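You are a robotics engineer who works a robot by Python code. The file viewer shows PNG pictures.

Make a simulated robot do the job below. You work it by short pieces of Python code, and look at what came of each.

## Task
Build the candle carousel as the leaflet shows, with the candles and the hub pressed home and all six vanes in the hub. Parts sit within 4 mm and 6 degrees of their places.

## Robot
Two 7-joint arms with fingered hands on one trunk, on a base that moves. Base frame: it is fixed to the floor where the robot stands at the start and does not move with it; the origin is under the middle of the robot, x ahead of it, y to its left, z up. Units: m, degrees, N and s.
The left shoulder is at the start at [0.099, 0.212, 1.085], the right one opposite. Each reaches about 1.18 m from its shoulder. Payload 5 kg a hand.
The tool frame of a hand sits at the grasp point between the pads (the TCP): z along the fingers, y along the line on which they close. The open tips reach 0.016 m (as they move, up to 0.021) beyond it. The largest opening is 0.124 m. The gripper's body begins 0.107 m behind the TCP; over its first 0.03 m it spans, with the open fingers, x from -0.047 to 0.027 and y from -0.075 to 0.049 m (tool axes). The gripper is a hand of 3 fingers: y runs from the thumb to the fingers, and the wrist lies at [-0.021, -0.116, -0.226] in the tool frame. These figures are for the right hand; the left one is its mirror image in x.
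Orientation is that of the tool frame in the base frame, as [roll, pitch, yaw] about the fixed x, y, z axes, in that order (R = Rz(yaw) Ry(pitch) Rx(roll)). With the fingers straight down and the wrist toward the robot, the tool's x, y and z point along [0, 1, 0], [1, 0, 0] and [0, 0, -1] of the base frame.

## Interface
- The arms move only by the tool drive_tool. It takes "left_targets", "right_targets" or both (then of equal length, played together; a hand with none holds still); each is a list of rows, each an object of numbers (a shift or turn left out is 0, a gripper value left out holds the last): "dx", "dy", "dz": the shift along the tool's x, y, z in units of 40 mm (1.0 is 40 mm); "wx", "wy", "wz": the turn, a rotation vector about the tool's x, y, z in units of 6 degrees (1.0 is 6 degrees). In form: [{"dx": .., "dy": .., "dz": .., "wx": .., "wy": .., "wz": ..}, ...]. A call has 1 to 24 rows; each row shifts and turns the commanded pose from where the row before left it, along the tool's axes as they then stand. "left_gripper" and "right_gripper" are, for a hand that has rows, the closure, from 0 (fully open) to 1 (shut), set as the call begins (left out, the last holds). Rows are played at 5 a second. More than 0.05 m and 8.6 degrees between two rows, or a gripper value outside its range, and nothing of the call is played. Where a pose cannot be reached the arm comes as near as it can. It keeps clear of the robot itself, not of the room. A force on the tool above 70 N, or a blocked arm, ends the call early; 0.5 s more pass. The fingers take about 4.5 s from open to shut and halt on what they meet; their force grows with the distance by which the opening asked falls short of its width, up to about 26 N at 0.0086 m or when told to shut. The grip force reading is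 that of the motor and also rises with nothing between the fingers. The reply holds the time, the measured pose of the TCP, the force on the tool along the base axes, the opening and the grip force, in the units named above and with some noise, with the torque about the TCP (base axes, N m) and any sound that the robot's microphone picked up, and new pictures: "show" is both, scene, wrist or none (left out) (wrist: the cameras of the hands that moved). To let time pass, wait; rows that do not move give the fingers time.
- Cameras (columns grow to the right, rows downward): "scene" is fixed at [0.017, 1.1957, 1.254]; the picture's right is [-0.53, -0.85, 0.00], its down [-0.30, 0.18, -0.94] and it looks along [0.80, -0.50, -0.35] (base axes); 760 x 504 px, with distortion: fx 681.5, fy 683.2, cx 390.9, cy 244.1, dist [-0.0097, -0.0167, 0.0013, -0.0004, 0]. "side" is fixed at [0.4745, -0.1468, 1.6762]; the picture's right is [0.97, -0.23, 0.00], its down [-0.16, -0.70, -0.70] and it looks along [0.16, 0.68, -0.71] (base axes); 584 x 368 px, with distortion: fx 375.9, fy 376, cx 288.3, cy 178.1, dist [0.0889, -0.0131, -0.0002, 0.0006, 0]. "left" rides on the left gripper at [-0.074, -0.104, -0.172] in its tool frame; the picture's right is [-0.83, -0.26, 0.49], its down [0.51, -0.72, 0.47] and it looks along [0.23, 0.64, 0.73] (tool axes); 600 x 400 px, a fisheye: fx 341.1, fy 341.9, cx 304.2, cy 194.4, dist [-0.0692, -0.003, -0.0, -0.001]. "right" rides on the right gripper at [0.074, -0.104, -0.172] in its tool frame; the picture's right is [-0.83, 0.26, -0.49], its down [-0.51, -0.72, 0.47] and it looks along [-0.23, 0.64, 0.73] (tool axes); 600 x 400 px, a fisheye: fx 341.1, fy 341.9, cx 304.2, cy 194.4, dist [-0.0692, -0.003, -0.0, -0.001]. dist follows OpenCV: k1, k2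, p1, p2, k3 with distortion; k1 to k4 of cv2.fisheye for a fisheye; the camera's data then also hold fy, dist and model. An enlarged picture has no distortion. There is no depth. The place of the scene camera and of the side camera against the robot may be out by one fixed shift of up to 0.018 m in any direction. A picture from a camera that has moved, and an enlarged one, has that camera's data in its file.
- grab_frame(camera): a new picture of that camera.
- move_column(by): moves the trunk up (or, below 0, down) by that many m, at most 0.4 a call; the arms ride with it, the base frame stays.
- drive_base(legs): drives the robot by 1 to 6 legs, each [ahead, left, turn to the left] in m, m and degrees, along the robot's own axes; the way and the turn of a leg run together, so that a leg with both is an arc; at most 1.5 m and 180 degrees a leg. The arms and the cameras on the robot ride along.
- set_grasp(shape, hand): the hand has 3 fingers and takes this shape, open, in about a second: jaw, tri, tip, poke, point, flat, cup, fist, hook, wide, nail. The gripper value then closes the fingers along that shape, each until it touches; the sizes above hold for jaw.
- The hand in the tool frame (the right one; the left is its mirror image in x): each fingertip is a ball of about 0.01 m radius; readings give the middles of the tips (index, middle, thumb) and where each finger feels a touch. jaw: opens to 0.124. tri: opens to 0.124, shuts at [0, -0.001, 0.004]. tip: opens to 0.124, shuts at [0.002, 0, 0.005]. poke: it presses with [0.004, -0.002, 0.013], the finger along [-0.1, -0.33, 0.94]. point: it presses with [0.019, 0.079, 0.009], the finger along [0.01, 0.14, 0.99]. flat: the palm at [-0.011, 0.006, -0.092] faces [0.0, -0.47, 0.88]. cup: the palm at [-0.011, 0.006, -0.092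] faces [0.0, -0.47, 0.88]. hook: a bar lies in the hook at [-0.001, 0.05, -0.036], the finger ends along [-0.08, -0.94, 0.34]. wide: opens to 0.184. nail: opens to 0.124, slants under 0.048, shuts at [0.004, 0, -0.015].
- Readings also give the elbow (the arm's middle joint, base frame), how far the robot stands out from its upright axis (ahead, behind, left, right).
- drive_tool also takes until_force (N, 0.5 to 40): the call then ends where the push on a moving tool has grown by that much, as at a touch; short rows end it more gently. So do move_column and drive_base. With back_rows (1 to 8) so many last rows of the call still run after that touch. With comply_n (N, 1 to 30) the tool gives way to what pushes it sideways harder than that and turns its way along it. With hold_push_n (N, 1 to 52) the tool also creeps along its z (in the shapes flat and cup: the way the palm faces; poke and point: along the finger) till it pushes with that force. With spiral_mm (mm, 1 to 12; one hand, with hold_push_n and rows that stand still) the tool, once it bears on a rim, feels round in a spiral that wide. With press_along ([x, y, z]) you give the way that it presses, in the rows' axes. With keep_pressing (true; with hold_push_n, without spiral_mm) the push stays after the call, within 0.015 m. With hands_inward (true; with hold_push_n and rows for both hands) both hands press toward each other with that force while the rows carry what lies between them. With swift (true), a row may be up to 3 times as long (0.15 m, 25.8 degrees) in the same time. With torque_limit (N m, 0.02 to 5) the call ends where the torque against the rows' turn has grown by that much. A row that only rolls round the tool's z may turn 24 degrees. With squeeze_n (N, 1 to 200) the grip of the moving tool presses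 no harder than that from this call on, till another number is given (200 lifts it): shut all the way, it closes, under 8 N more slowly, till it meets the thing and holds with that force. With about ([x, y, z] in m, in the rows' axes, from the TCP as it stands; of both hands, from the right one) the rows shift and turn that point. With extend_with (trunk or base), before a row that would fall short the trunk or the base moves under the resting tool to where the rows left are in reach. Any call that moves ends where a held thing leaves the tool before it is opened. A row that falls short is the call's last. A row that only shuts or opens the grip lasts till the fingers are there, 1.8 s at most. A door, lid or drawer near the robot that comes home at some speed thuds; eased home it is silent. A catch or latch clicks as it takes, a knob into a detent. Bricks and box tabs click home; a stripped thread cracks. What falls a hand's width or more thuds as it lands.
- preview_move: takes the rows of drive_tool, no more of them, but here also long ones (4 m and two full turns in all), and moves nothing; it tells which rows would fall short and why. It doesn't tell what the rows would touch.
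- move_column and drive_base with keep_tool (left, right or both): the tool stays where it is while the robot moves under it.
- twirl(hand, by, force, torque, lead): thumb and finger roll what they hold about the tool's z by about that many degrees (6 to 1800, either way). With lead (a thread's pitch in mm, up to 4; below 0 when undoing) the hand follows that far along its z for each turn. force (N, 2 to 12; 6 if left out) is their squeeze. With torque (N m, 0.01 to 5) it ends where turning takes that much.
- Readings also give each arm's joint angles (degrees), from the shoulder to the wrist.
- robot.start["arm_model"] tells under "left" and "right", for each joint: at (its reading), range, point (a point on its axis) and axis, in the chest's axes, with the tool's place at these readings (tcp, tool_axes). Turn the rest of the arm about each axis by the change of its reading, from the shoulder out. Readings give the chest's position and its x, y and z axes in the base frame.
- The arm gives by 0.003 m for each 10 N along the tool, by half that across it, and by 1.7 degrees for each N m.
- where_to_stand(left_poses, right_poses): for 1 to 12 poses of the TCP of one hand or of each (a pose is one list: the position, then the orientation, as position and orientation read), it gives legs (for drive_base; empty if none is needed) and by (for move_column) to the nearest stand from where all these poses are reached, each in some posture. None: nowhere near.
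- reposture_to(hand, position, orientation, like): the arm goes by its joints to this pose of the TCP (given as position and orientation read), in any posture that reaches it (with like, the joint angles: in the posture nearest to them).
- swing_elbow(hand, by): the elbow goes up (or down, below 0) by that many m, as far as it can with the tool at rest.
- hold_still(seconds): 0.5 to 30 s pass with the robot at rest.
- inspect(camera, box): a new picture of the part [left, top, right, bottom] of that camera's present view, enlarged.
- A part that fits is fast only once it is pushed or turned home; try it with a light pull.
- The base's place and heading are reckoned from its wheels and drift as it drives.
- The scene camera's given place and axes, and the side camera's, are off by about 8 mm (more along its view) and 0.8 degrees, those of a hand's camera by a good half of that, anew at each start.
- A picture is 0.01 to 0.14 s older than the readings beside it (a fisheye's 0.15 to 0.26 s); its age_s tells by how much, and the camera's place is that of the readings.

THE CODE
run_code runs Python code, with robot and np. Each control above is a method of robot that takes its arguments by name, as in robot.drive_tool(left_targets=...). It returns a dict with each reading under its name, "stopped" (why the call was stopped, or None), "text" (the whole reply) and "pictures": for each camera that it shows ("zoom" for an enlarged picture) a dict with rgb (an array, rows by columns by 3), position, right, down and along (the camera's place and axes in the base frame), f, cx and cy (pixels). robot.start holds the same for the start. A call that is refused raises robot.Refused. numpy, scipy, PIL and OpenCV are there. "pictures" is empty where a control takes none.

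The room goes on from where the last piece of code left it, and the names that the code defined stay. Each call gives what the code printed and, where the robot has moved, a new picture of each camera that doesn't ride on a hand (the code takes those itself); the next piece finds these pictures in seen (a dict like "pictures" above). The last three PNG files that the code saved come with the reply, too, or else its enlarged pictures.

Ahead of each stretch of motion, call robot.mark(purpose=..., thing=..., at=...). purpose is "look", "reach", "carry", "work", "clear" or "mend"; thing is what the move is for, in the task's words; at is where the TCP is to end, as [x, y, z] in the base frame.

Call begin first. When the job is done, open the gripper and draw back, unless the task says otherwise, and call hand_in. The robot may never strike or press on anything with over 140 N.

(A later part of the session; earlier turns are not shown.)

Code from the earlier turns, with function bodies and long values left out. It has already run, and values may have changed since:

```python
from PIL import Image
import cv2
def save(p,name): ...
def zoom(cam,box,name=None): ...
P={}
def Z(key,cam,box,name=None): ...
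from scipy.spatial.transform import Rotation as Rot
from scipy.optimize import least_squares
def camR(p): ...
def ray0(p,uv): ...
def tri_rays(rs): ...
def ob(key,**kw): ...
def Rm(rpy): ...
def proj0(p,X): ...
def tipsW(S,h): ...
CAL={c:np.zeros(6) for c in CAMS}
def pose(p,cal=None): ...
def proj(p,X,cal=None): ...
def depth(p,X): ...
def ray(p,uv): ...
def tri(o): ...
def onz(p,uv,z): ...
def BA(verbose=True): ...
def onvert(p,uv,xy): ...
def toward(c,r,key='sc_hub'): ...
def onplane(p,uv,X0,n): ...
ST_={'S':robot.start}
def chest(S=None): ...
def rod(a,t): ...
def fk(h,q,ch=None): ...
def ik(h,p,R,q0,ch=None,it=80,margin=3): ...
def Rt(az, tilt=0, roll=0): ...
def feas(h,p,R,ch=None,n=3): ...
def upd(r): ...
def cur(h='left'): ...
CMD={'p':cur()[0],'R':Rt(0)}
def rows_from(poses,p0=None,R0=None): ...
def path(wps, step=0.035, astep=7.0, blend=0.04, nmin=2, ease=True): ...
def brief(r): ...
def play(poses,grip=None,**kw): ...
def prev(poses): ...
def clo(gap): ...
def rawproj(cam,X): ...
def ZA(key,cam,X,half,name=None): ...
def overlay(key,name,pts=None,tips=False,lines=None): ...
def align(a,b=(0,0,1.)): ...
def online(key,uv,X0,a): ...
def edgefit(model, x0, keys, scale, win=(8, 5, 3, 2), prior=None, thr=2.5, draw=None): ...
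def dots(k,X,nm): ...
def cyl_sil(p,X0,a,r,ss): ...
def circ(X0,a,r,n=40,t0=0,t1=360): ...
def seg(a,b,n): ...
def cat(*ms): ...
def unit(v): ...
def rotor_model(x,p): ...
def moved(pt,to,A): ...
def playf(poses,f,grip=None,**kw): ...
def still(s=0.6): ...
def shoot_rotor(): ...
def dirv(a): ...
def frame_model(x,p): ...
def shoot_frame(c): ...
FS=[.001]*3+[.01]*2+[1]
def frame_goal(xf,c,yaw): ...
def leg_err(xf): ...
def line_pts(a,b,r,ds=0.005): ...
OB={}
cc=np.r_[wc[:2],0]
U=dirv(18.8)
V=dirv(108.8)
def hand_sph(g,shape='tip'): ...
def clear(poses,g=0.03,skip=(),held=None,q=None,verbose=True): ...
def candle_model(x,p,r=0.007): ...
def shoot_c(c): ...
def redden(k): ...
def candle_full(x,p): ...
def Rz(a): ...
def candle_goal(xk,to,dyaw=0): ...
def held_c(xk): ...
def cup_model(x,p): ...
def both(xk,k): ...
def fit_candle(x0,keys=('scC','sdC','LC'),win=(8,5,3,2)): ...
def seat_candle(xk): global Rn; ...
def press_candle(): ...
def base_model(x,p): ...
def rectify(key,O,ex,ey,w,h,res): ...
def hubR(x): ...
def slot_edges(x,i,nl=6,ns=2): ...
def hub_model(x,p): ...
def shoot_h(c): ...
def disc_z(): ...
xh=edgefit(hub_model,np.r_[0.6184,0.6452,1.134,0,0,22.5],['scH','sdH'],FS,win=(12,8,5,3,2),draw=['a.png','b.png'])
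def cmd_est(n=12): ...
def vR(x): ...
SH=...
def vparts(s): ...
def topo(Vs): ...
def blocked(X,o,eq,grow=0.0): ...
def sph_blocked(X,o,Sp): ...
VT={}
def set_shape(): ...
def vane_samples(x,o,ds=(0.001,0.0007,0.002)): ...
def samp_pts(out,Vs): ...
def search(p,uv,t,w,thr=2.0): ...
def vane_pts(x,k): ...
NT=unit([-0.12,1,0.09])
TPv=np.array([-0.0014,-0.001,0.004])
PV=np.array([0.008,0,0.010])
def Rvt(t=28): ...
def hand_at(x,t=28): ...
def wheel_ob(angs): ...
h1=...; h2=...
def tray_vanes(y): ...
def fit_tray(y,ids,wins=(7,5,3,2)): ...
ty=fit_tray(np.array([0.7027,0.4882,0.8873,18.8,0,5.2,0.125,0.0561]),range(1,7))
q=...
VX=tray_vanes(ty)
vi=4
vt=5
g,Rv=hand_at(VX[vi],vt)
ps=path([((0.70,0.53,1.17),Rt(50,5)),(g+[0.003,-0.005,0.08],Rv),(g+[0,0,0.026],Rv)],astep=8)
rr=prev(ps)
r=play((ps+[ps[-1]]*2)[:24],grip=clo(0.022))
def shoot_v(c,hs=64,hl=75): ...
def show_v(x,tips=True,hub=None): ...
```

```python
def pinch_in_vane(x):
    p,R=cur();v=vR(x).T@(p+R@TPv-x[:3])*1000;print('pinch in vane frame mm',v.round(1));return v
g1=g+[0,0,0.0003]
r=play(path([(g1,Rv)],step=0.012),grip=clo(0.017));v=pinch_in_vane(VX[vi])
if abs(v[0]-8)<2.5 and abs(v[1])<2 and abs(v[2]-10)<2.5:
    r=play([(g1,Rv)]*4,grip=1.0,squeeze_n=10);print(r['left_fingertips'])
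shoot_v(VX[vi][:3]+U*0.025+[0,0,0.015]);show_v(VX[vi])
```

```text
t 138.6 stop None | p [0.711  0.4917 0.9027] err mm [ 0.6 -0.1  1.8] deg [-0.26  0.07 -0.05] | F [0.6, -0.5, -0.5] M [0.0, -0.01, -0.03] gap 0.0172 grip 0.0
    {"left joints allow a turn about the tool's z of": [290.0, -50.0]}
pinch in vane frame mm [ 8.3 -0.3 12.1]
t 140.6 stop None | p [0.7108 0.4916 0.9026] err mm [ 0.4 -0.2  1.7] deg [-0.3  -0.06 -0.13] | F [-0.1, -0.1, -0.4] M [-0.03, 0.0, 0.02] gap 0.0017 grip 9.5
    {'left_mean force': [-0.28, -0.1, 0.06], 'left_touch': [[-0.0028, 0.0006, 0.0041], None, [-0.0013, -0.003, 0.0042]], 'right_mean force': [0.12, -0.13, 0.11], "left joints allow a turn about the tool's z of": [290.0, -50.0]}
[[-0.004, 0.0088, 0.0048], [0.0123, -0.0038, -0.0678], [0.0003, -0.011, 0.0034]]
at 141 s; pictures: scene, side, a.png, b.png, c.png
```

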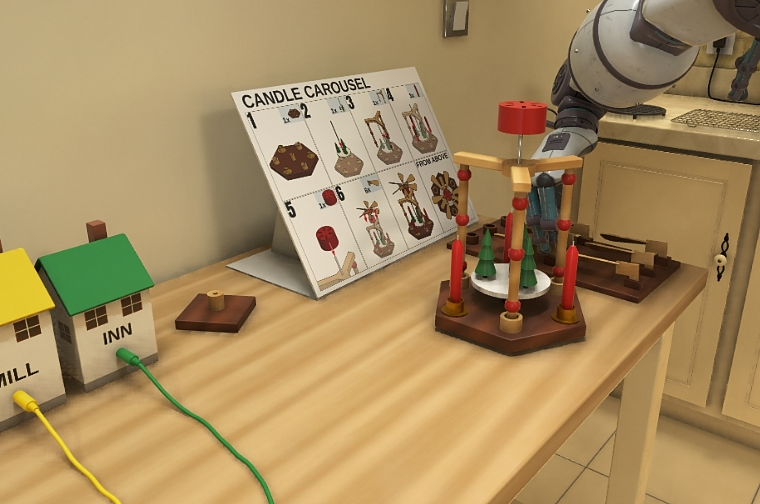

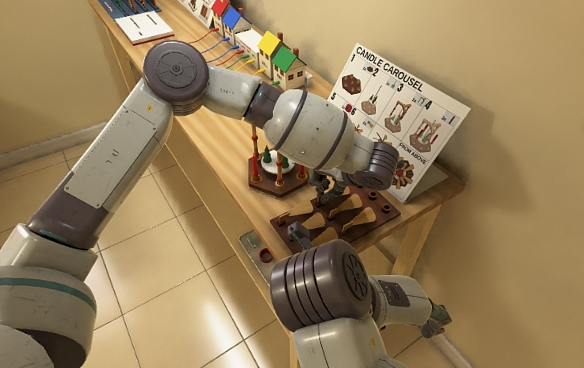

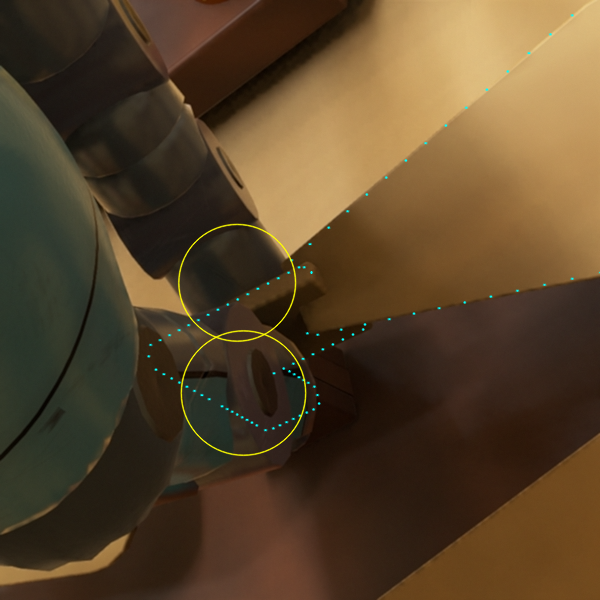

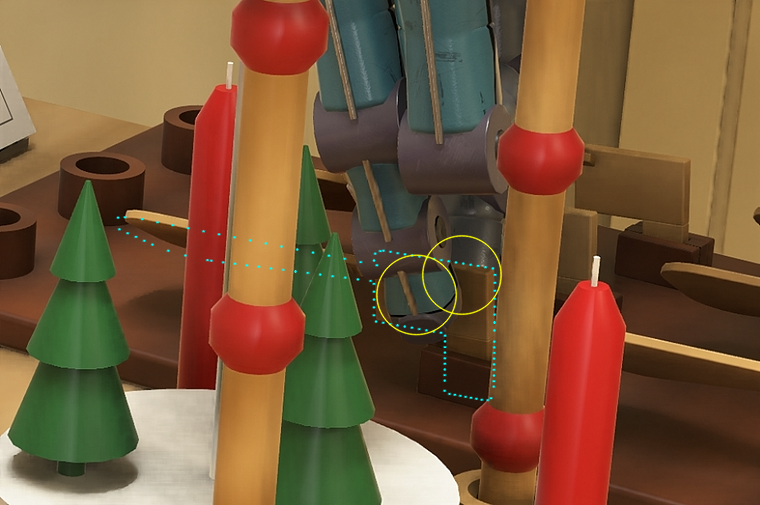

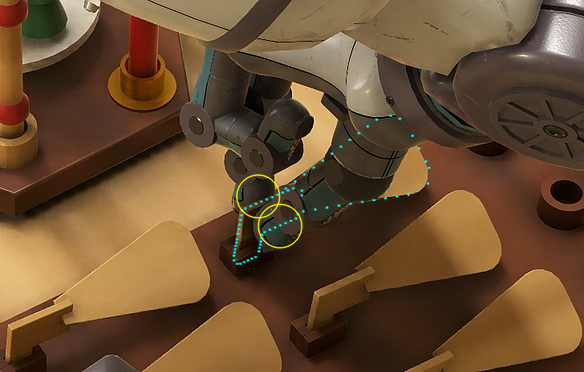

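```python
def vane_goal(x,xt): return moved(x[:3],xt[:3],vR(xt)@vR(x).T)
def slot_pose(xh,k,dz=0.0):
    ph=xh[5]+60*k;return np.r_[xh[:3]+dirv(ph)*0.0175+[0,0,dz],0,0,ph]
def vane_held(x):
    p,R=cur();L=[(0,0,-.010,.007),(.01,0,.009,.011)]+[(a,s*(a-.02)*.2,.012+s*(a-.02)*.11,.008) for a in(.03,.05,.07,.09) for s in(-1,0,1)]
    L=np.array(L);return np.c_[(L[:,:3]@vR(x).T+x[:3]-p)@R,L[:,3]]
def lift_and_carry(vi,xs):
    x=VX[vi];g0=CMD['p'].copy();Rv=CMD['R'];zz=vR(x)[:,2];hd=vane_held(x);OB.pop(f'V{vi}',None)
    mid=np.r_[x[:2]*0.5+np.array([0.745,0.50])*0.5,1.06,0,3,4];mid2=np.r_[0.715,0.535,1.195,0,0,xs[5]+12]
    wp=[vane_goal(x,x+np.r_[zz*0.05,0,0,0]),vane_goal(x,mid),vane_goal(x,mid2),vane_goal(x,xs+[0,0,0.03,0,0,0]),vane_goal(x,xs)]
    robot.mark(purpose='carry',thing='vane',at=list(wp[-1][0]-[0,0,xs[2]-xh[2]]))
    r=playf([(g0+zz*0.0048*k,Rv) for k in range(1,5)],3.0)
    if r['stopped']: return False
    ps=path(wp,step=0.036,blend=0.03);print(len(ps));clear(ps,0.004,held=hd)
    rr=robot.preview_move(left_targets=rows_from(ps))
    if 'every row' not in rr['text']: print(rr['text']);return False
    r=play((ps+[ps[-1]]*4)[:24]);print(r['left_fingertips']);return not r['stopped']
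xs=slot_pose(xh,-1,0.028)
ok=lift_and_carry(vi,xs);print(ok)
xv=xs.copy() if ok else VX[vi]+[0,0,0.017,0,0,0]
shoot_v(xv[:3]+dirv(xv[5])*0.025-[0,0,0.005],hl=105);show_v(xv,False,xh)
```

```text
t 141.8 stop None | p [0.7119 0.4926 0.9219] err mm [-0.1  0.3  1.8] deg [-0.21 -0.02 -0.15] | F [0.7, -0.2, -0.4] M [-0.01, 0.03, 0.0] gap 0.0017 grip 9.7
    {'left_touch': [[-0.0032, 0.0013, 0.004], None, [-0.001, -0.0019, 0.004]], "left joints allow a turn about the tool's z of": [290.0, -50.0]}
15
{'shaft': (28, 14, 19), 'V1': (22, 0, 19), 'V2': (37, 0, 19), 'V5': (13, 0, 30), 'C1': (47, 0, 6), 'hub': (6, 14, 19)} q [ 27. 112.  30. 102.  73. -98.  71.] elbow [0.16 0.65 1.27]
t 145.7 stop None | p [0.6374 0.6315 1.1757] err mm [-0.9  1.2 -0.9] deg [ 0.05 -0.1   0.  ] | F [0.1, 1.1, 0.0] M [0.01, 0.01, 0.0] gap 0.0016 grip 10.0
    {'left_mean force': [0.26, -0.1, -0.18], 'left_touch': [[-0.003, 0.0002, 0.004], None, [-0.0018, -0.002, 0.0037]], 'right_mean force': [-0.08, 0.01, 0.03], "left joints allow a turn about the tool's z of": [170.0, -100.0]}
[[-0.004, 0.0088, 0.0048], [0.0134, -0.003, -0.0708], [-0.0013, -0.011, 0.0041]]
True
at 146 s; pictures: scene, side, a.png, b.png, c.png
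```

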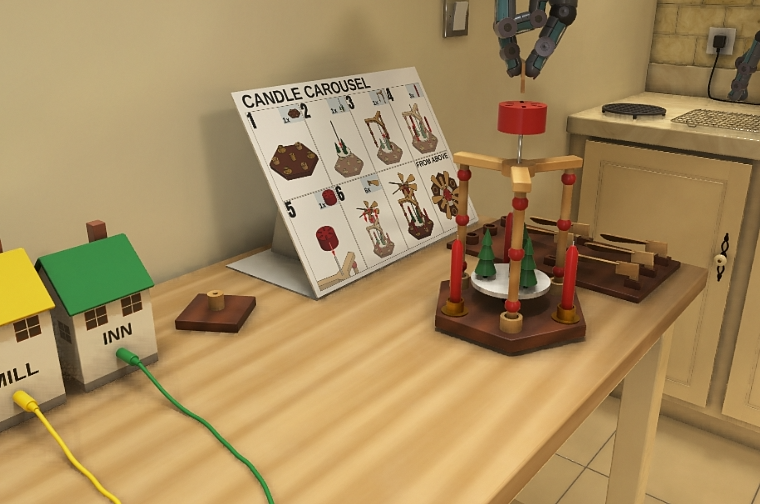

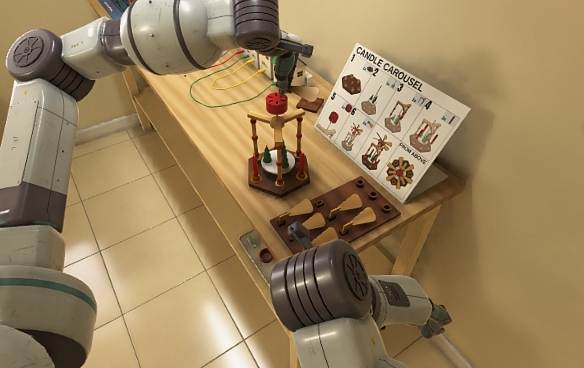

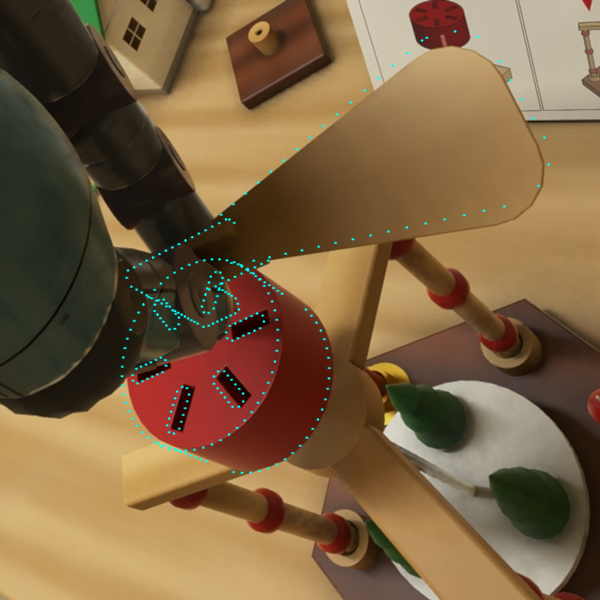

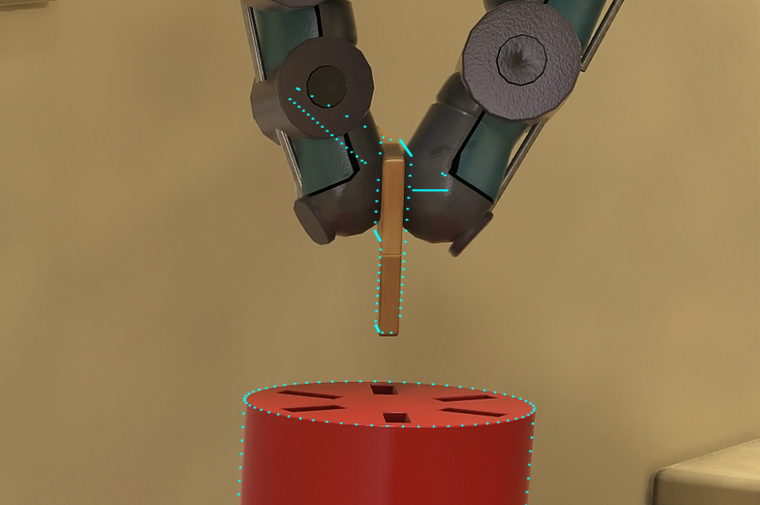

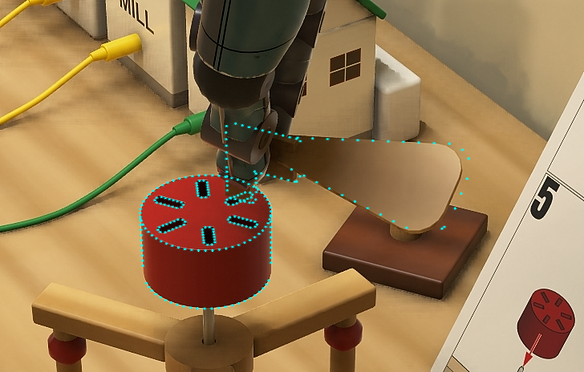

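```python
def crop(k,X,half,nm,sc=None,pts=None):
    p=P[k];uv=proj(p,X);x0,y0=int(uv[0]-half),int(uv[1]-half);sc=sc or max(1,int(700/(2*half)))
    im=np.array(Image.fromarray(p['rgb']).crop((x0,y0,x0+2*half,y0+2*half)).resize((2*half*sc,)*2,Image.BICUBIC))
    if pts is not None:
        for u in (proj(p,pts)-[x0,y0]+0.5)*sc-0.5:
            if np.all(np.abs(u)<4000): cv2.circle(im,tuple(int(round(v*16)) for v in u),18,(0,255,255),-1,cv2.LINE_AA,4)
    if nm: Image.fromarray(im).save(nm)
    return im
crop('sdW',xv[:3]-[0,0,0.015],58,'a.png');crop('scW',xv[:3]-[0,0,0.012],115,'b.png');save(P['LW'],'c.png')
```

```text
at 146 s; pictures: a.png, b.png, c.png
```

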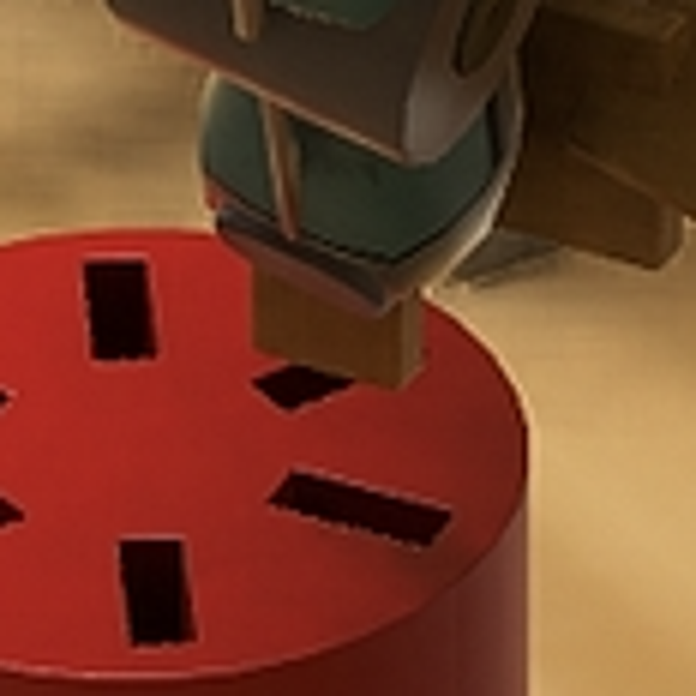

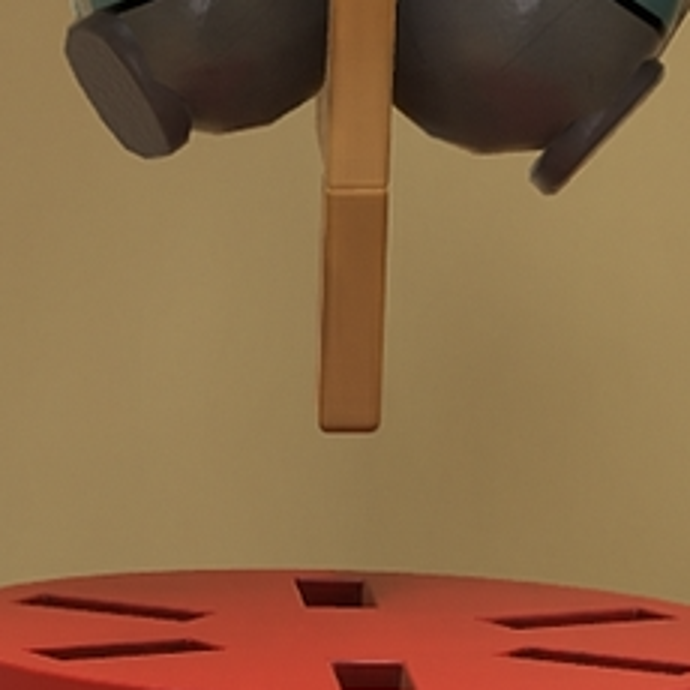

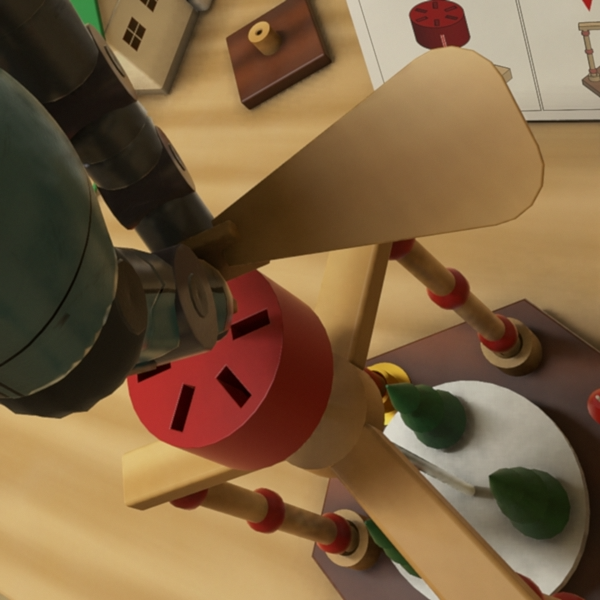

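```python
SH.update(xi=-6,xo=26,t=2.0,tx=6,tl=16);set_shape();SLOT=(0.0175,0.0128,0.0048)
PLACED=[]   # slot indices k (azimuth xh[5]+60k) that hold a vane
def finger_sph(S):
    p,R=np.array(S['left_position']),Rm(S['left_orientation']);t=np.array(S['left_fingertips']);i,th=t[0],t[2]
    L=[np.r_[i,.0095],np.r_[i+[0,.008,-.008],.011],np.r_[i+[0,.017,-.017],.015],np.r_[i+[0,.027,-.035],.016],np.r_[th,.011],np.r_[th+[0,-.004,0.003],.0105],np.r_[th+[0,-.005,-.01],.0125],np.r_[th+[0,-.011,-.022],.017],np.r_[th+[0,-.02,-.04],.017],np.r_[th+[0,-.028,-.06],.021],np.r_[th+[0,-.036,-.09],.026]]
    L=np.array(L);return np.c_[p+L[:,:3]@R.T,L[:,3]]
def vane_blocked(X,o,x,grow):
    R=vR(x);Xl=(X-x[:3])@R;ol=R.T@(o-x[:3]);b=np.zeros(len(X),bool)
    for E,eq in VT['T']: b|=blocked(Xl,ol,eq,grow)
    return b
def hub_local(x,o,cam):
    R=hubR(x);v=R.T@(o-x[:3]);t=np.degrees(np.arctan2(v[1],v[0]));zz=np.array([0,0,1.]);z0=np.zeros(6);rr=0.0279
    ms=[circ(np.zeros(3),zz,rr,70),circ(-0.03*zz,zz,rr,24,t-72,t+78)]+[seg(dirv(t+s*88.5)*rr-0.003*zz,dirv(t+s*88.5)*rr-0.027*zz,14) for s in(-1,1) if cam!='left']
    if cam!='scene': ms+=[slot_edges(z0,i,8,3) for i in range(6)]
    return cat(*ms)
def hub_blocked(X,o,x):
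    d=o-X;b=np.zeros(len(X),bool)
    for z in np.linspace(x[2],x[2]-0.03,7):
        t=(z-X[:,2])/d[:,2];b|=(t>0)&(np.linalg.norm(X[:,:2]+t[:,None]*d[:,:2]-x[:2],axis=1)<0.0285)
    return b
def placed_poses(xh): return [slot_pose(xh,k)+[0,0,0,0,2.5,0] for k in PLACED]
def fit_vh(xv,xh,wins=(10,6,4,2.5,2),keys=('scW','sdW','LW'),shape=(),show=True):
    y=np.r_[xv,xh,np.zeros(6),[SH[k] for k in shape]];y0=y.copy()
    def pj(p,X,y):
        if p['cam']!='left': return proj(p,X)
        return proj(p,X,{'left':CAL['left']+y[12:18]})
    for w in wins:
        data=[]
        for k in keys:
            p=P[k];o=pose(p)[0];Sp=finger_sph(p['S']);ww=w*(0.65 if k=='sdW' else 1);ww=max(ww,1.5)
            sm=vane_samples(y[:6],o);X0,T=samp_pts(sm,VT['V']);R=vR(y[:6]);X=X0@R.T+y[:3];uv=pj(p,X,y)
            ok,m,n=search(p,uv,pj(p,X+1e-4*T@R.T,y)-uv,ww);ok&=~sph_blocked(X,o,Sp)&~hub_blocked(X-[0,0,.0005],o,y[6:12])
            for xp in placed_poses(y[6:12]): ok&=~vane_blocked(X,o,xp,0.001)
            wt=np.where(sm[:,0]==2,0.5,1.0)
            data.append(('v',p,sm[ok],m[ok],n[ok],wt[ok]))
            X0,T=hub_local(y[6:12],o,p['cam']);R=hubR(y[6:12]);X=X0@R.T+y[6:9];uv=pj(p,X,y)
            ok,m,n=search(p,uv,pj(p,X+1e-4*T@R.T,y)-uv,min(ww,4) if k=='sdW' else ww);ok&=~sph_blocked(X,o,Sp)&~vane_blocked(X,o,y[:6],0.0008)
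            for xp in placed_poses(y[6:12]): ok&=~vane_blocked(X,o,xp,0.0012)
            data.append(('h',p,X0[ok],m[ok],n[ok],np.ones(ok.sum())))
        def pts(y,d,Vs): return samp_pts(d[2],Vs)[0]@vR(y[:6]).T+y[:3] if d[0]=='v' else d[2]@hubR(y[6:12]).T+y[6:9]
        c=max(0.6,w/3)
        def res(y):
            Vs=VT['V']
            if shape: s=dict(SH);s.update(zip(shape,y[18:]));Vs=vparts(s)
            r=[]
            for d in data:
                e=((pj(d[1],pts(y,d,Vs),y)-d[3])*d[4]).sum(1);r.append(d[5]*np.sign(e)*c*np.sqrt(np.log1p((e/c)**2)))
            return np.concatenate(r+[y[12:15]/0.001,y[15:18]/0.002,y[9:11]/0.002,[(y[8]-1.1341)/0.0001],(y[18:]-y0[18:])*1.0,(y[:6]-y0[:6])/([.01]*3+[10]*3)])
        y=least_squares(res,y,x_scale=np.r_[[.001]*3,[1]*3,FS,[.001]*3,[.003]*3,np.ones(len(shape))],max_nfev=25).x
        if shape: SH.update(zip(shape,y[18:]));set_shape()
    print(' '.join(f"{d[1]['cam'][:2]}{d[0]}:{len(d[3])}/{np.median(np.abs(((pj(d[1],pts(y,d,VT['V']),y)-d[3])*d[4]).sum(1))) if len(d[3]) else 0:.2f}" for d in data))
    if show:
        ims=[]
        for k,half in(('scW',120),('sdW',60)):
            X=np.vstack([pts(y,d,VT['V']) for d in data if d[1] is P[k]]);ims.append(crop(k,y[:3]-[0,0,0.008],half,None,sc=2 if k=='scW' else 4,pts=X))
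        Image.fromarray(np.hstack(ims)).save('a.png')
        if show=='all':
            sv=CAL['left'];CAL['left']=sv+y[12:18];dots('LW',np.vstack([pts(y,d,VT['V']) for d in data if d[1] is P['LW']]),'b.png');CAL['left']=sv
            dots('sdW',np.vstack([pts(y,d,VT['V']) for d in data if d[1] is P['sdW']]),'c.png')
    return y[:6],y[6:12]
def tab_err(xv,xh,k,quiet=False):
    xs=slot_pose(xh,k);Rs=vR(xs);e=Rs.T@(xv[:3]+vR(xv)@[0,0,-SH['tl']/1000]-xs[:3])*1000
    a=np.degrees(Rot.from_matrix(Rs.T@vR(xv)).as_rotvec())
    if not quiet: print('tab foot (radial,lateral,up) mm',e.round(2),'roll,pitch,yaw',a.round(1),'| hub',xh[:2],xh[5].round(1))
    return e,a
xv,xh=fit_vh(xs+[-0.002,0.001,-0.001,0,0,-3],xh,show=False);tab_err(xv,xh,-1)
xv,xh=fit_vh(xv,xh,wins=(3,2,2),shape=('beta','zb','w0','x1','w1','x2','w2','x3','w3','x4','w4','tl','xo'),show='all');tab_err(xv,xh,-1);print({k:round(float(v),2) for k,v in SH.items()})
```

```text
scv:130/0.37 sch:89/0.51 siv:111/0.90 sih:227/0.19 lev:93/0.65 leh:93/0.30
tab foot (radial,lateral,up) mm [-2.01 -0.24 11.68] roll,pitch,yaw [-2.8 -0.5 -2. ] | hub [0.6188 0.6449] 22.2
scv:131/0.28 sch:89/0.54 siv:108/0.54 sih:228/0.22 lev:105/0.43 leh:94/0.31
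tab foot (radial,lateral,up) mm [-2.78 -0.19 11.78] roll,pitch,yaw [-2.8  0.3 -2.3] | hub [0.6188 0.6449] 22.2
{'xi': -6.0, 'xo': 26.62, 'h': 18.0, 't': 2.0, 'tx': 6.0, 'tl': 15.99, 'beta': 28.2, 'zb': 13.11, 'bt': 1.1, 'x0': 20.6, 'w0': 5.94, 'x1': 85.5, 'w1': 20.63, 'x2': 91.56, 'w2': 18.58, 'x3': 94.77, 'w3': 14.89, 'x4': 96.51, 'w4': 10.99, 'ch': 0.01, 'chl': 2.0}
at 146 s; pictures: a.png, b.png, c.png
```

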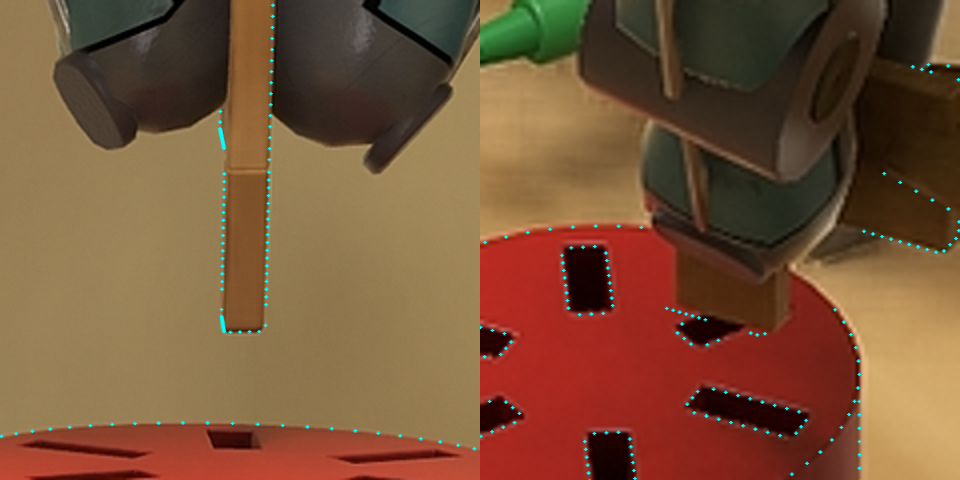

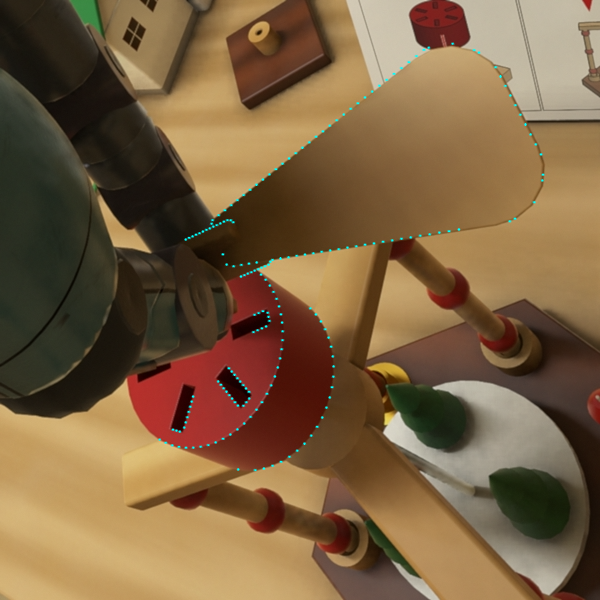

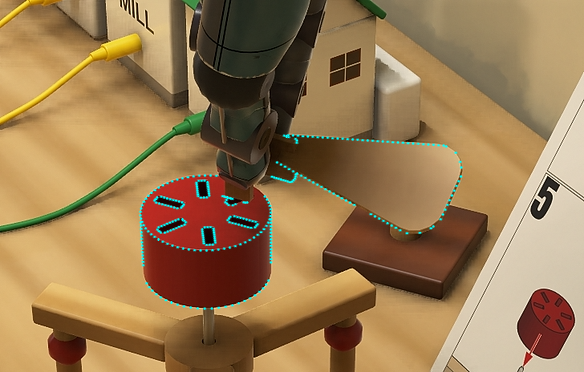

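```python
def finger_sph(S):
    p,R=np.array(S['left_position']),Rm(S['left_orientation']);t=np.array(S['left_fingertips']);i,th=t[0],t[2]
    L=[np.r_[i,.009],np.r_[i+[0,.008,-.008],.011],np.r_[i+[0,.017,-.017],.015],np.r_[i+[0,.027,-.035],.016],np.r_[th,.0105],np.r_[th+[0,-.004,0.001],.009],np.r_[th+[0,-.005,-.01],.0125],np.r_[th+[0,-.011,-.022],.017],np.r_[th+[0,-.02,-.04],.017],np.r_[th+[0,-.028,-.06],.021],np.r_[th+[0,-.036,-.09],.026]]
    L=np.array(L);return np.c_[p+L[:,:3]@R.T,L[:,3]]
for k in('xo','x0','x1','x2','x3','x4'):SH[k]-=1.4
set_shape();xv[:3]+=vR(xv)[:,0]*0.0014
xv,xh=fit_vh(xv,xh,wins=(4,3,2,2),shape=('beta','zb','w0','x1','w1','x2','w2','x3','w3','x4','w4','tl','xo','tx'),show='all');tab_err(xv,xh,-1);print({k:round(float(v),2) for k,v in SH.items()})
```

```text
scv:130/0.27 sch:89/0.52 siv:130/0.49 sih:229/0.22 lev:99/0.48 leh:98/0.26
tab foot (radial,lateral,up) mm [-1.14 -0.3  11.58] roll,pitch,yaw [-2.8  0.  -2.2] | hub [0.6188 0.6448] 22.2
{'xi': -6.0, 'xo': 25.09, 'h': 18.0, 't': 2.0, 'tx': 5.14, 'tl': 16.06, 'beta': 27.83, 'zb': 13.05, 'bt': 1.1, 'x0': 19.2, 'w0': 5.83, 'x1': 83.57, 'w1': 21.19, 'x2': 90.19, 'w2': 18.69, 'x3': 93.08, 'w3': 14.69, 'x4': 94.81, 'w4': 10.98, 'ch': 0.01, 'chl': 2.0}
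at 146 s; pictures: a.png, b.png, c.png
```

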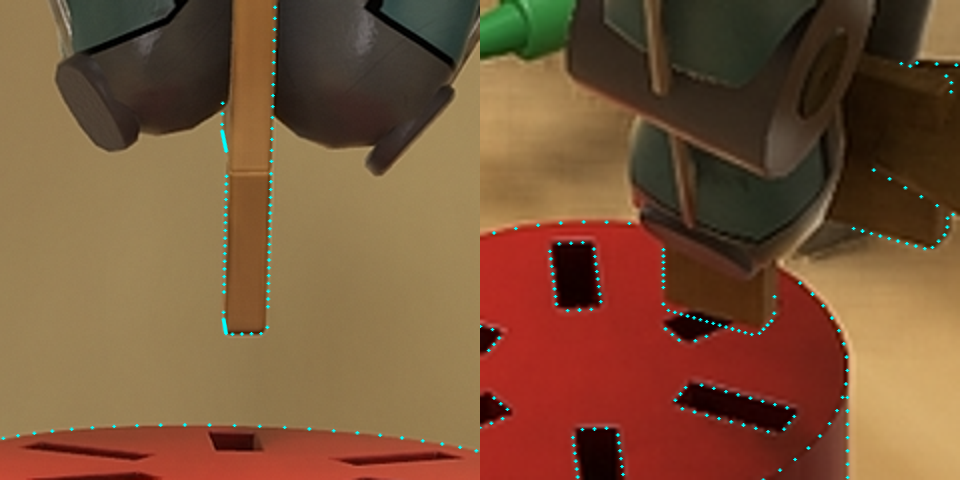

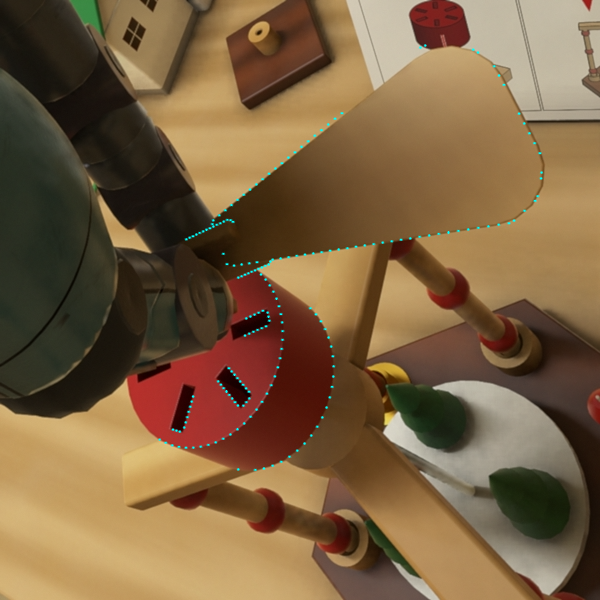

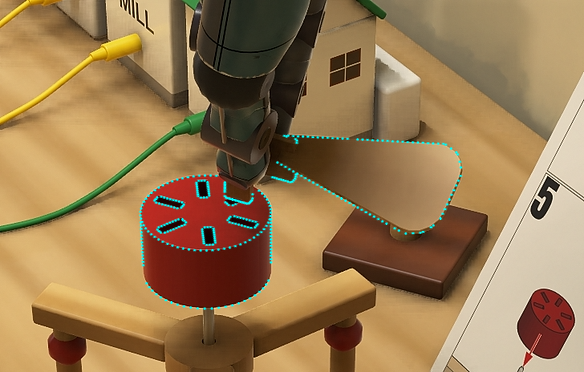

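```python
for k in('xi','tx','xo','x0','x1','x2','x3','x4'):SH[k]+=0.43
set_shape();xv[:3]-=vR(xv)[:,0]*0.00043
ks=-1
def look_v(xg,wins=(8,5,3,2),show=True):
    global xv,xh
    shoot_v(np.r_[(xg[:3]+dirv(xg[5])*0.025)[:2],1.150],hl=105);xv,xh=fit_vh(xg,xh,wins=wins,show=show);return tab_err(xv,xh,ks)
def approach(h,n=2,settle=2,rot=True):
    xt=slot_pose(xh,ks,0.016+h)
    if rot: p1,R1=vane_goal(xv,xt)
    else:
        d=xt[:3]-[0,0,.016]-(xv[:3]+vR(xv)@[0,0,-.016]);p1,R1=CMD['p']+d,CMD['R'];xt=xv+np.r_[d,0,0,0]
    p0=CMD['p'].copy();ps=[(np.r_[p1[:2],p0[2]+(p1[2]-p0[2])*(k+1)/n],R1) for k in range(n)]
    r=play(ps+[ps[-1]]*settle);print(r['left_joint angles'],r['left_fingertips'])
    return look_v(xt)
print(ST_['S']['left_joint angles'])
e,a=approach(0.004)
```

```text
[27.6, 111.4, 29.9, 102.2, 72.4, -98.3, 71.2]
t 146.6 stop None | p [0.6392 0.629  1.1688] err mm [ 0.2  0.3 -0.2] deg [ 0.03  0.17 -0.03] | F [-0.1, 0.4, -0.1] M [0.0, -0.01, 0.01] gap 0.0016 grip 10.2
    {'left_mean force': [0.34, -0.06, 0.18], 'left_touch': [[-0.0032, 0.0007, 0.0042], None, [-0.0013, -0.0027, 0.0045]], 'right_mean force': [0.49, 0.22, 0.01], "left joints allow a turn about the tool's z of": [200.0, -110.0]}
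[27.5, 111.4, 29.1, 104.5, 69.6, -98.7, 75.1] [[-0.004, 0.0088, 0.0048], [0.0134, -0.003, -0.0708], [-0.0013, -0.011, 0.0041]]
scv:128/0.27 sch:97/0.43 siv:119/0.44 sih:213/0.45 lev:97/0.45 leh:62/0.24
tab foot (radial,lateral,up) mm [0.82 0.3  4.25] roll,pitch,yaw [-0.  -0.   0.7] | hub [0.6187 0.6446] 21.8
at 147 s; pictures: scene, side, a.png
```

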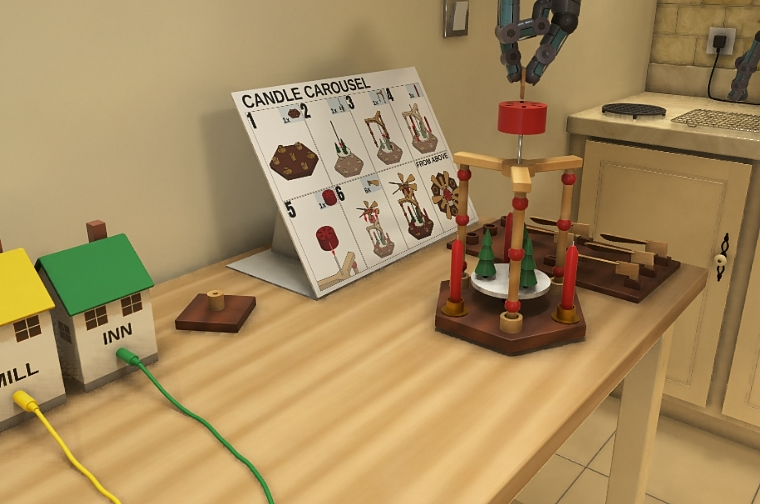

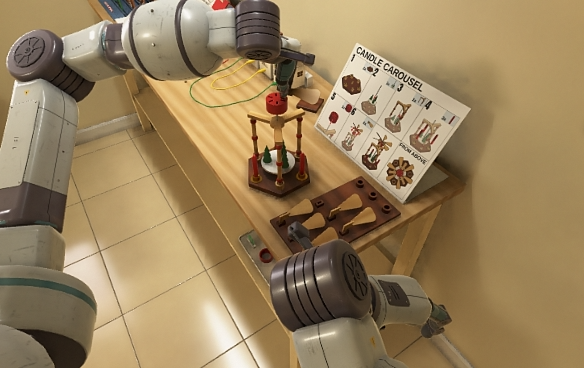

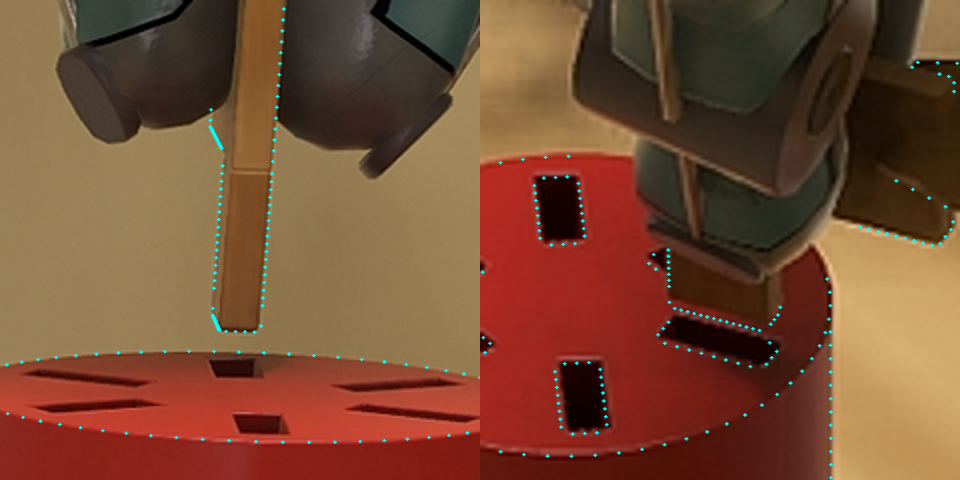

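```python
import inspect as _i
def fit_vh(xv,xh,wins=(10,6,4,2.5,2),keys=('scW','sdW','LW'),show=True):
    y=np.r_[xv,xh,np.zeros(6),np.zeros(4)];y0=y.copy()
    def pj(p,X,y):
        if p['cam']=='scene': return proj(p,X)+y[18:20]
        if p['cam']=='side': return proj(p,X)+y[20:22]
        return proj(p,X,{'left':CAL['left']+y[12:18]})
    for w in wins:
        data=[]
        for k in keys:
            p=P[k];o=pose(p)[0];Sp=finger_sph(p['S']);ww=w*(0.65 if k=='sdW' else 1);ww=max(ww,1.75)
            sm=vane_samples(y[:6],o);X0,T=samp_pts(sm,VT['V']);R=vR(y[:6]);X=X0@R.T+y[:3];uv=pj(p,X,y);tt=pj(p,X+1e-4*T@R.T,y)-uv
            ok,m,n=search(p,uv,tt,ww);ok&=~sph_blocked(X,o,Sp)&~hub_blocked(X-[0,0,.0005],o,y[6:12])
            for xp in placed_poses(y[6:12]): ok&=~vane_blocked(X,o,xp,0.001)
            fs=np.linalg.norm(tt,axis=1)/(1e-4*p['f']/depth(p,X))
            wt=np.array([0.8,1.2,0.45])[sm[:,0].astype(int)]*np.sqrt(np.clip(fs,0,1))
            data.append(('v',p,X0[ok],m[ok],n[ok],wt[ok]))
            X0,T=hub_local(y[6:12],o,p['cam']);R=hubR(y[6:12]);X=X0@R.T+y[6:9];uv=pj(p,X,y)
            ok,m,n=search(p,uv,pj(p,X+1e-4*T@R.T,y)-uv,min(ww,4) if k=='sdW' else ww);ok&=~sph_blocked(X,o,Sp)&~vane_blocked(X,o,y[:6],0.0008)
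            for xp in placed_poses(y[6:12]): ok&=~vane_blocked(X,o,xp,0.0012)
            data.append(('h',p,X0[ok],m[ok],n[ok],np.ones(ok.sum())))
        def pts(y,d): return d[2]@vR(y[:6]).T+y[:3] if d[0]=='v' else d[2]@hubR(y[6:12]).T+y[6:9]
        c=max(0.7,w/3)
        def res(y):
            r=[]
            for d in data:
                e=((pj(d[1],pts(y,d),y)-d[3])*d[4]).sum(1);r.append(d[5]*np.sign(e)*c*np.sqrt(np.log1p((e/c)**2)))
            return np.concatenate(r+[y[12:15]/0.001,y[15:18]/0.002,y[9:11]/0.002,[(y[8]-1.1341)/0.0001],y[18:]/1.0,(y[:6]-y0[:6])/([.01]*3+[10]*3)])
        y=least_squares(res,y,x_scale=np.r_[[.001]*3,[1]*3,FS,[.001]*3,[.003]*3,np.ones(4)],max_nfev=25).x
    print(' '.join(f"{d[1]['cam'][:2]}{d[0]}:{len(d[3])}/{np.median(np.abs(((pj(d[1],pts(y,d),y)-d[3])*d[4]).sum(1))) if len(d[3]) else 0:.2f}" for d in data),y[18:].round(1))
    if show:
        ims=[]
        for k,half,sh in(('scW',120,y[18:20]),('sdW',60,y[20:22])):
            X=np.vstack([pts(y,d) for d in data if d[1] is P[k]]);P['_t']=dict(P[k]);P['_t']['cx']+=sh[0];P['_t']['cy']+=sh[1]
            ims.append(crop('_t',y[:3]-[0,0,0.008],half,None,sc=2 if k=='scW' else 4,pts=X))
        Image.fromarray(np.hstack(ims)).save('a.png')
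        if show=='all':
            sv=CAL['left'];CAL['left']=sv+y[12:18];dots('LW',np.vstack([pts(y,d) for d in data if d[1] is P['LW']]),'b.png');CAL['left']=sv
            dots('sdW',np.vstack([pts(y,d) for d in data if d[1] is P['sdW']]),'c.png')
    return y[:6],y[6:12]
xv,xh=fit_vh(xv,xh,wins=(5,3,2,2),show=False);tab_err(xv,xh,ks)
e,a=approach(0.0012,n=1,rot=False)
```

```text
scv:126/0.35 sch:97/0.22 siv:116/0.34 sih:212/0.23 lev:96/0.46 leh:62/0.25 [ 0.5  0.5 -0.  -1. ]
tab foot (radial,lateral,up) mm [0.4  0.5  4.37] roll,pitch,yaw [0.5 0.7 0.2] | hub [0.6188 0.6444] 22.2
t 147.4 stop None | p [0.6386 0.6285 1.1665] err mm [ 0.3 -0.   0.8] deg [ 0.03  0.17 -0.13] | F [-0.5, 0.4, 0.3] M [0.05, 0.02, 0.02] gap 0.0016 grip 10.2
    {'left_mean force': [-0.12, 0.06, 0.06], 'left_touch': [[-0.0032, 0.0012, 0.0042], None, [-0.0014, -0.0023, 0.0041]], 'right_mean force': [-0.11, 0.11, 0.12], "left joints allow a turn about the tool's z of": [200.0, -110.0]}
[27.6, 111.1, 29.0, 104.9, 69.5, -98.7, 75.4] [[-0.004, 0.0088, 0.0048], [0.0134, -0.003, -0.0708], [-0.0013, -0.011, 0.0041]]
scv:127/0.30 sch:95/0.23 siv:116/0.50 sih:194/0.22 lev:111/0.38 leh:56/0.27 [ 0.5  0.6 -0.2 -1. ]
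tab foot (radial,lateral,up) mm [ 0.79 -0.84  1.71] roll,pitch,yaw [0.5 0.8 0.3] | hub [0.6189 0.6444] 22.2
at 147 s; pictures: scene, side, a.png
```

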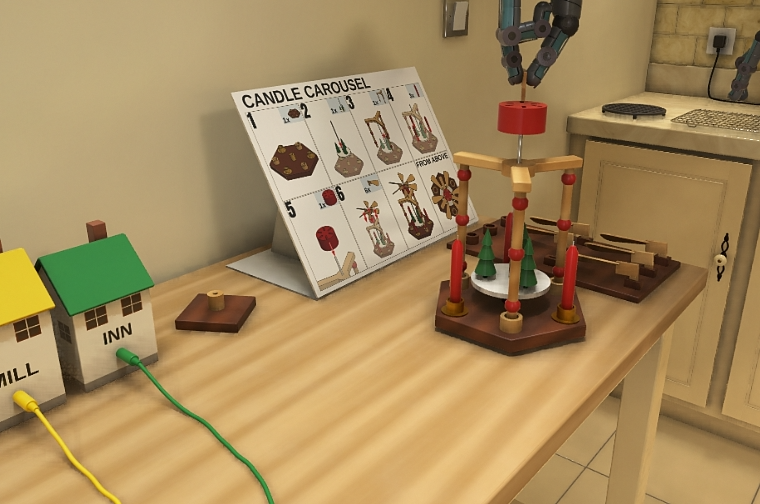

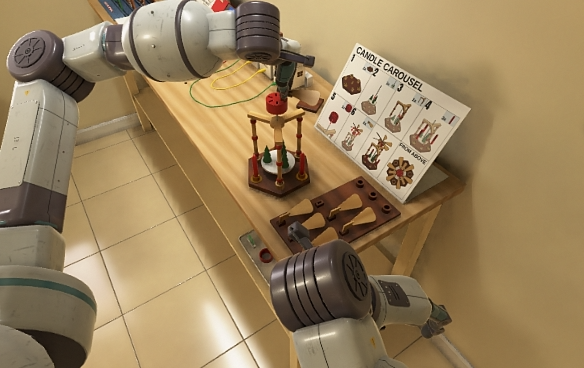

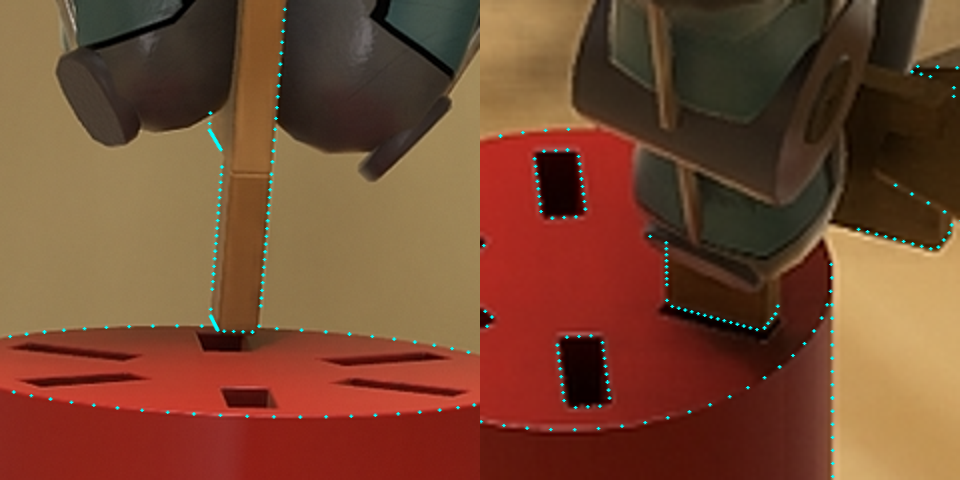

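```python
def hub_local(x,o,cam):
    R=hubR(x);v=R.T@(o-x[:3]);t=np.degrees(np.arctan2(v[1],v[0]));zz=np.array([0,0,1.]);z0=np.zeros(6);rr=0.0279
    ms=[circ(np.zeros(3),zz,rr,70),circ(-0.03*zz,zz,rr,24,t-72,t+78)]+[seg(dirv(t+s*88.5)*rr-0.003*zz,dirv(t+s*88.5)*rr-0.027*zz,14) for s in(-1,1) if cam!='left']
    ms+=[slot_edges(z0,i,8,3) for i in range(6) if cam!='scene' or abs(np.sin(np.radians(60*i-t)))<0.45]
    return cat(*ms)
xv,xh=fit_vh(xv,xh,wins=(4,3,2,2),show=False);tab_err(xv,xh,ks)
X=np.vstack([vane_pts(xv,'scW'),slot_edges(xh,-1,8,3)[0],slot_edges(xh,2,8,3)[0]])
Image.fromarray(np.hstack([crop('scW',xv[:3]-[0,0,0.016],45,None,sc=6),crop('scW',xv[:3]-[0,0,0.016],45,None,sc=6,pts=X)])).save('a.png')
uv=proj(P['scW'],xv[:3]-[0,0,0.013]).round().astype(int);print(uv,P['scW']['rgb'][uv[1]-1:uv[1]+2,uv[0]-18:uv[0]+19].mean(0).round().astype(int).T)
print([proj(P['scW'],xv[:3]+vR(xv)@[a,b,-0.013]).round(1) for a in(-.0056,.0056) for b in(.002,-.002)])
```

```text
scv:125/0.26 sch:133/0.23 siv:114/0.48 sih:199/0.25 lev:94/0.28 leh:56/0.25 [ 0.5  0.5 -0.1 -1. ]
tab foot (radial,lateral,up) mm [ 0.7  -0.91  1.8 ] roll,pitch,yaw [0.5 0.8 0.1] | hub [0.6189 0.6444] 22.4
[390 331] [[147 146 147 147 148 151 129 123 129 135 111 106 119 123 123 120 119 117 116 117 116 117 117 117 117 114 111 109 109  96 106 154 144 142 142 142 142]
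 [123 122 123 123 123 124  97  87  92  98  72  63  75  77  77  73  72  71  69  70  71  70  70  71  71  68  66  66  66  54  68 124 119 118 117 117 117]
 [ 82  80  81  81  81  84  62  55  63  67  40  31  40  43  42  38  37  35  34  35  36  35  36  36  37  34  33  34  35  23  34  86  78  76  76  75  76]]
[array([381.3, 334.5]), array([401.7, 335.1]), array([377.4, 326.9]), array([397.5, 327.5])]
at 147 s; pictures: a.png
```

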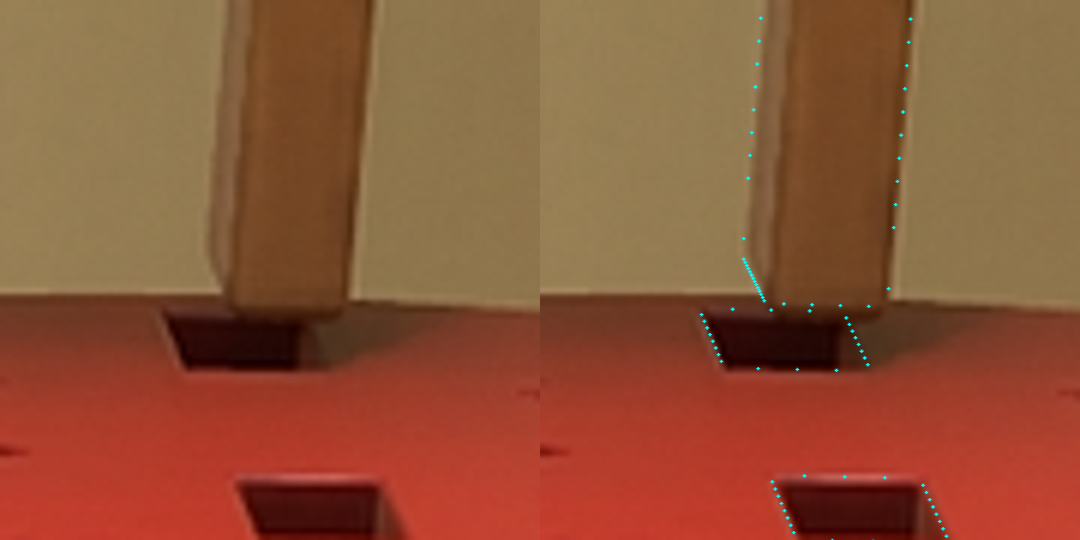

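```python
e,a=approach(0.0008,n=1,rot=False)
```

```text
t 148.1 stop None | p [0.6364 0.6284 1.1624] err mm [-1.9 -1.2 -2.3] deg [ 0.03  0.17 -0.13] | F [-0.5, -0.8, 0.2] M [0.01, 0.02, 0.01] gap 0.0016 grip 9.4
    {'left_mean force': [0.06, -0.17, 0.11], 'left_touch': [[-0.003, 0.0008, 0.0046], None, [-0.0011, -0.0018, 0.0035]], 'right_mean force': [-0.03, -0.43, 0.18], "left joints allow a turn about the tool's z of": [200.0, -110.0]}
[27.7, 110.8, 28.9, 105.1, 69.3, -98.8, 75.4] [[-0.004, 0.0088, 0.0048], [0.0134, -0.003, -0.0708], [-0.0013, -0.011, 0.0041]]
scv:106/0.26 sch:124/0.23 siv:102/0.48 sih:184/0.24 lev:105/0.46 leh:44/0.30 [ 0.3  0.6 -0.3 -1.1]
tab foot (radial,lateral,up) mm [-0.16 -0.75 -0.83] roll,pitch,yaw [ 0.5  0.2 -0. ] | hub [0.6189 0.6443] 22.4
at 148 s; pictures: scene, side, a.png
```

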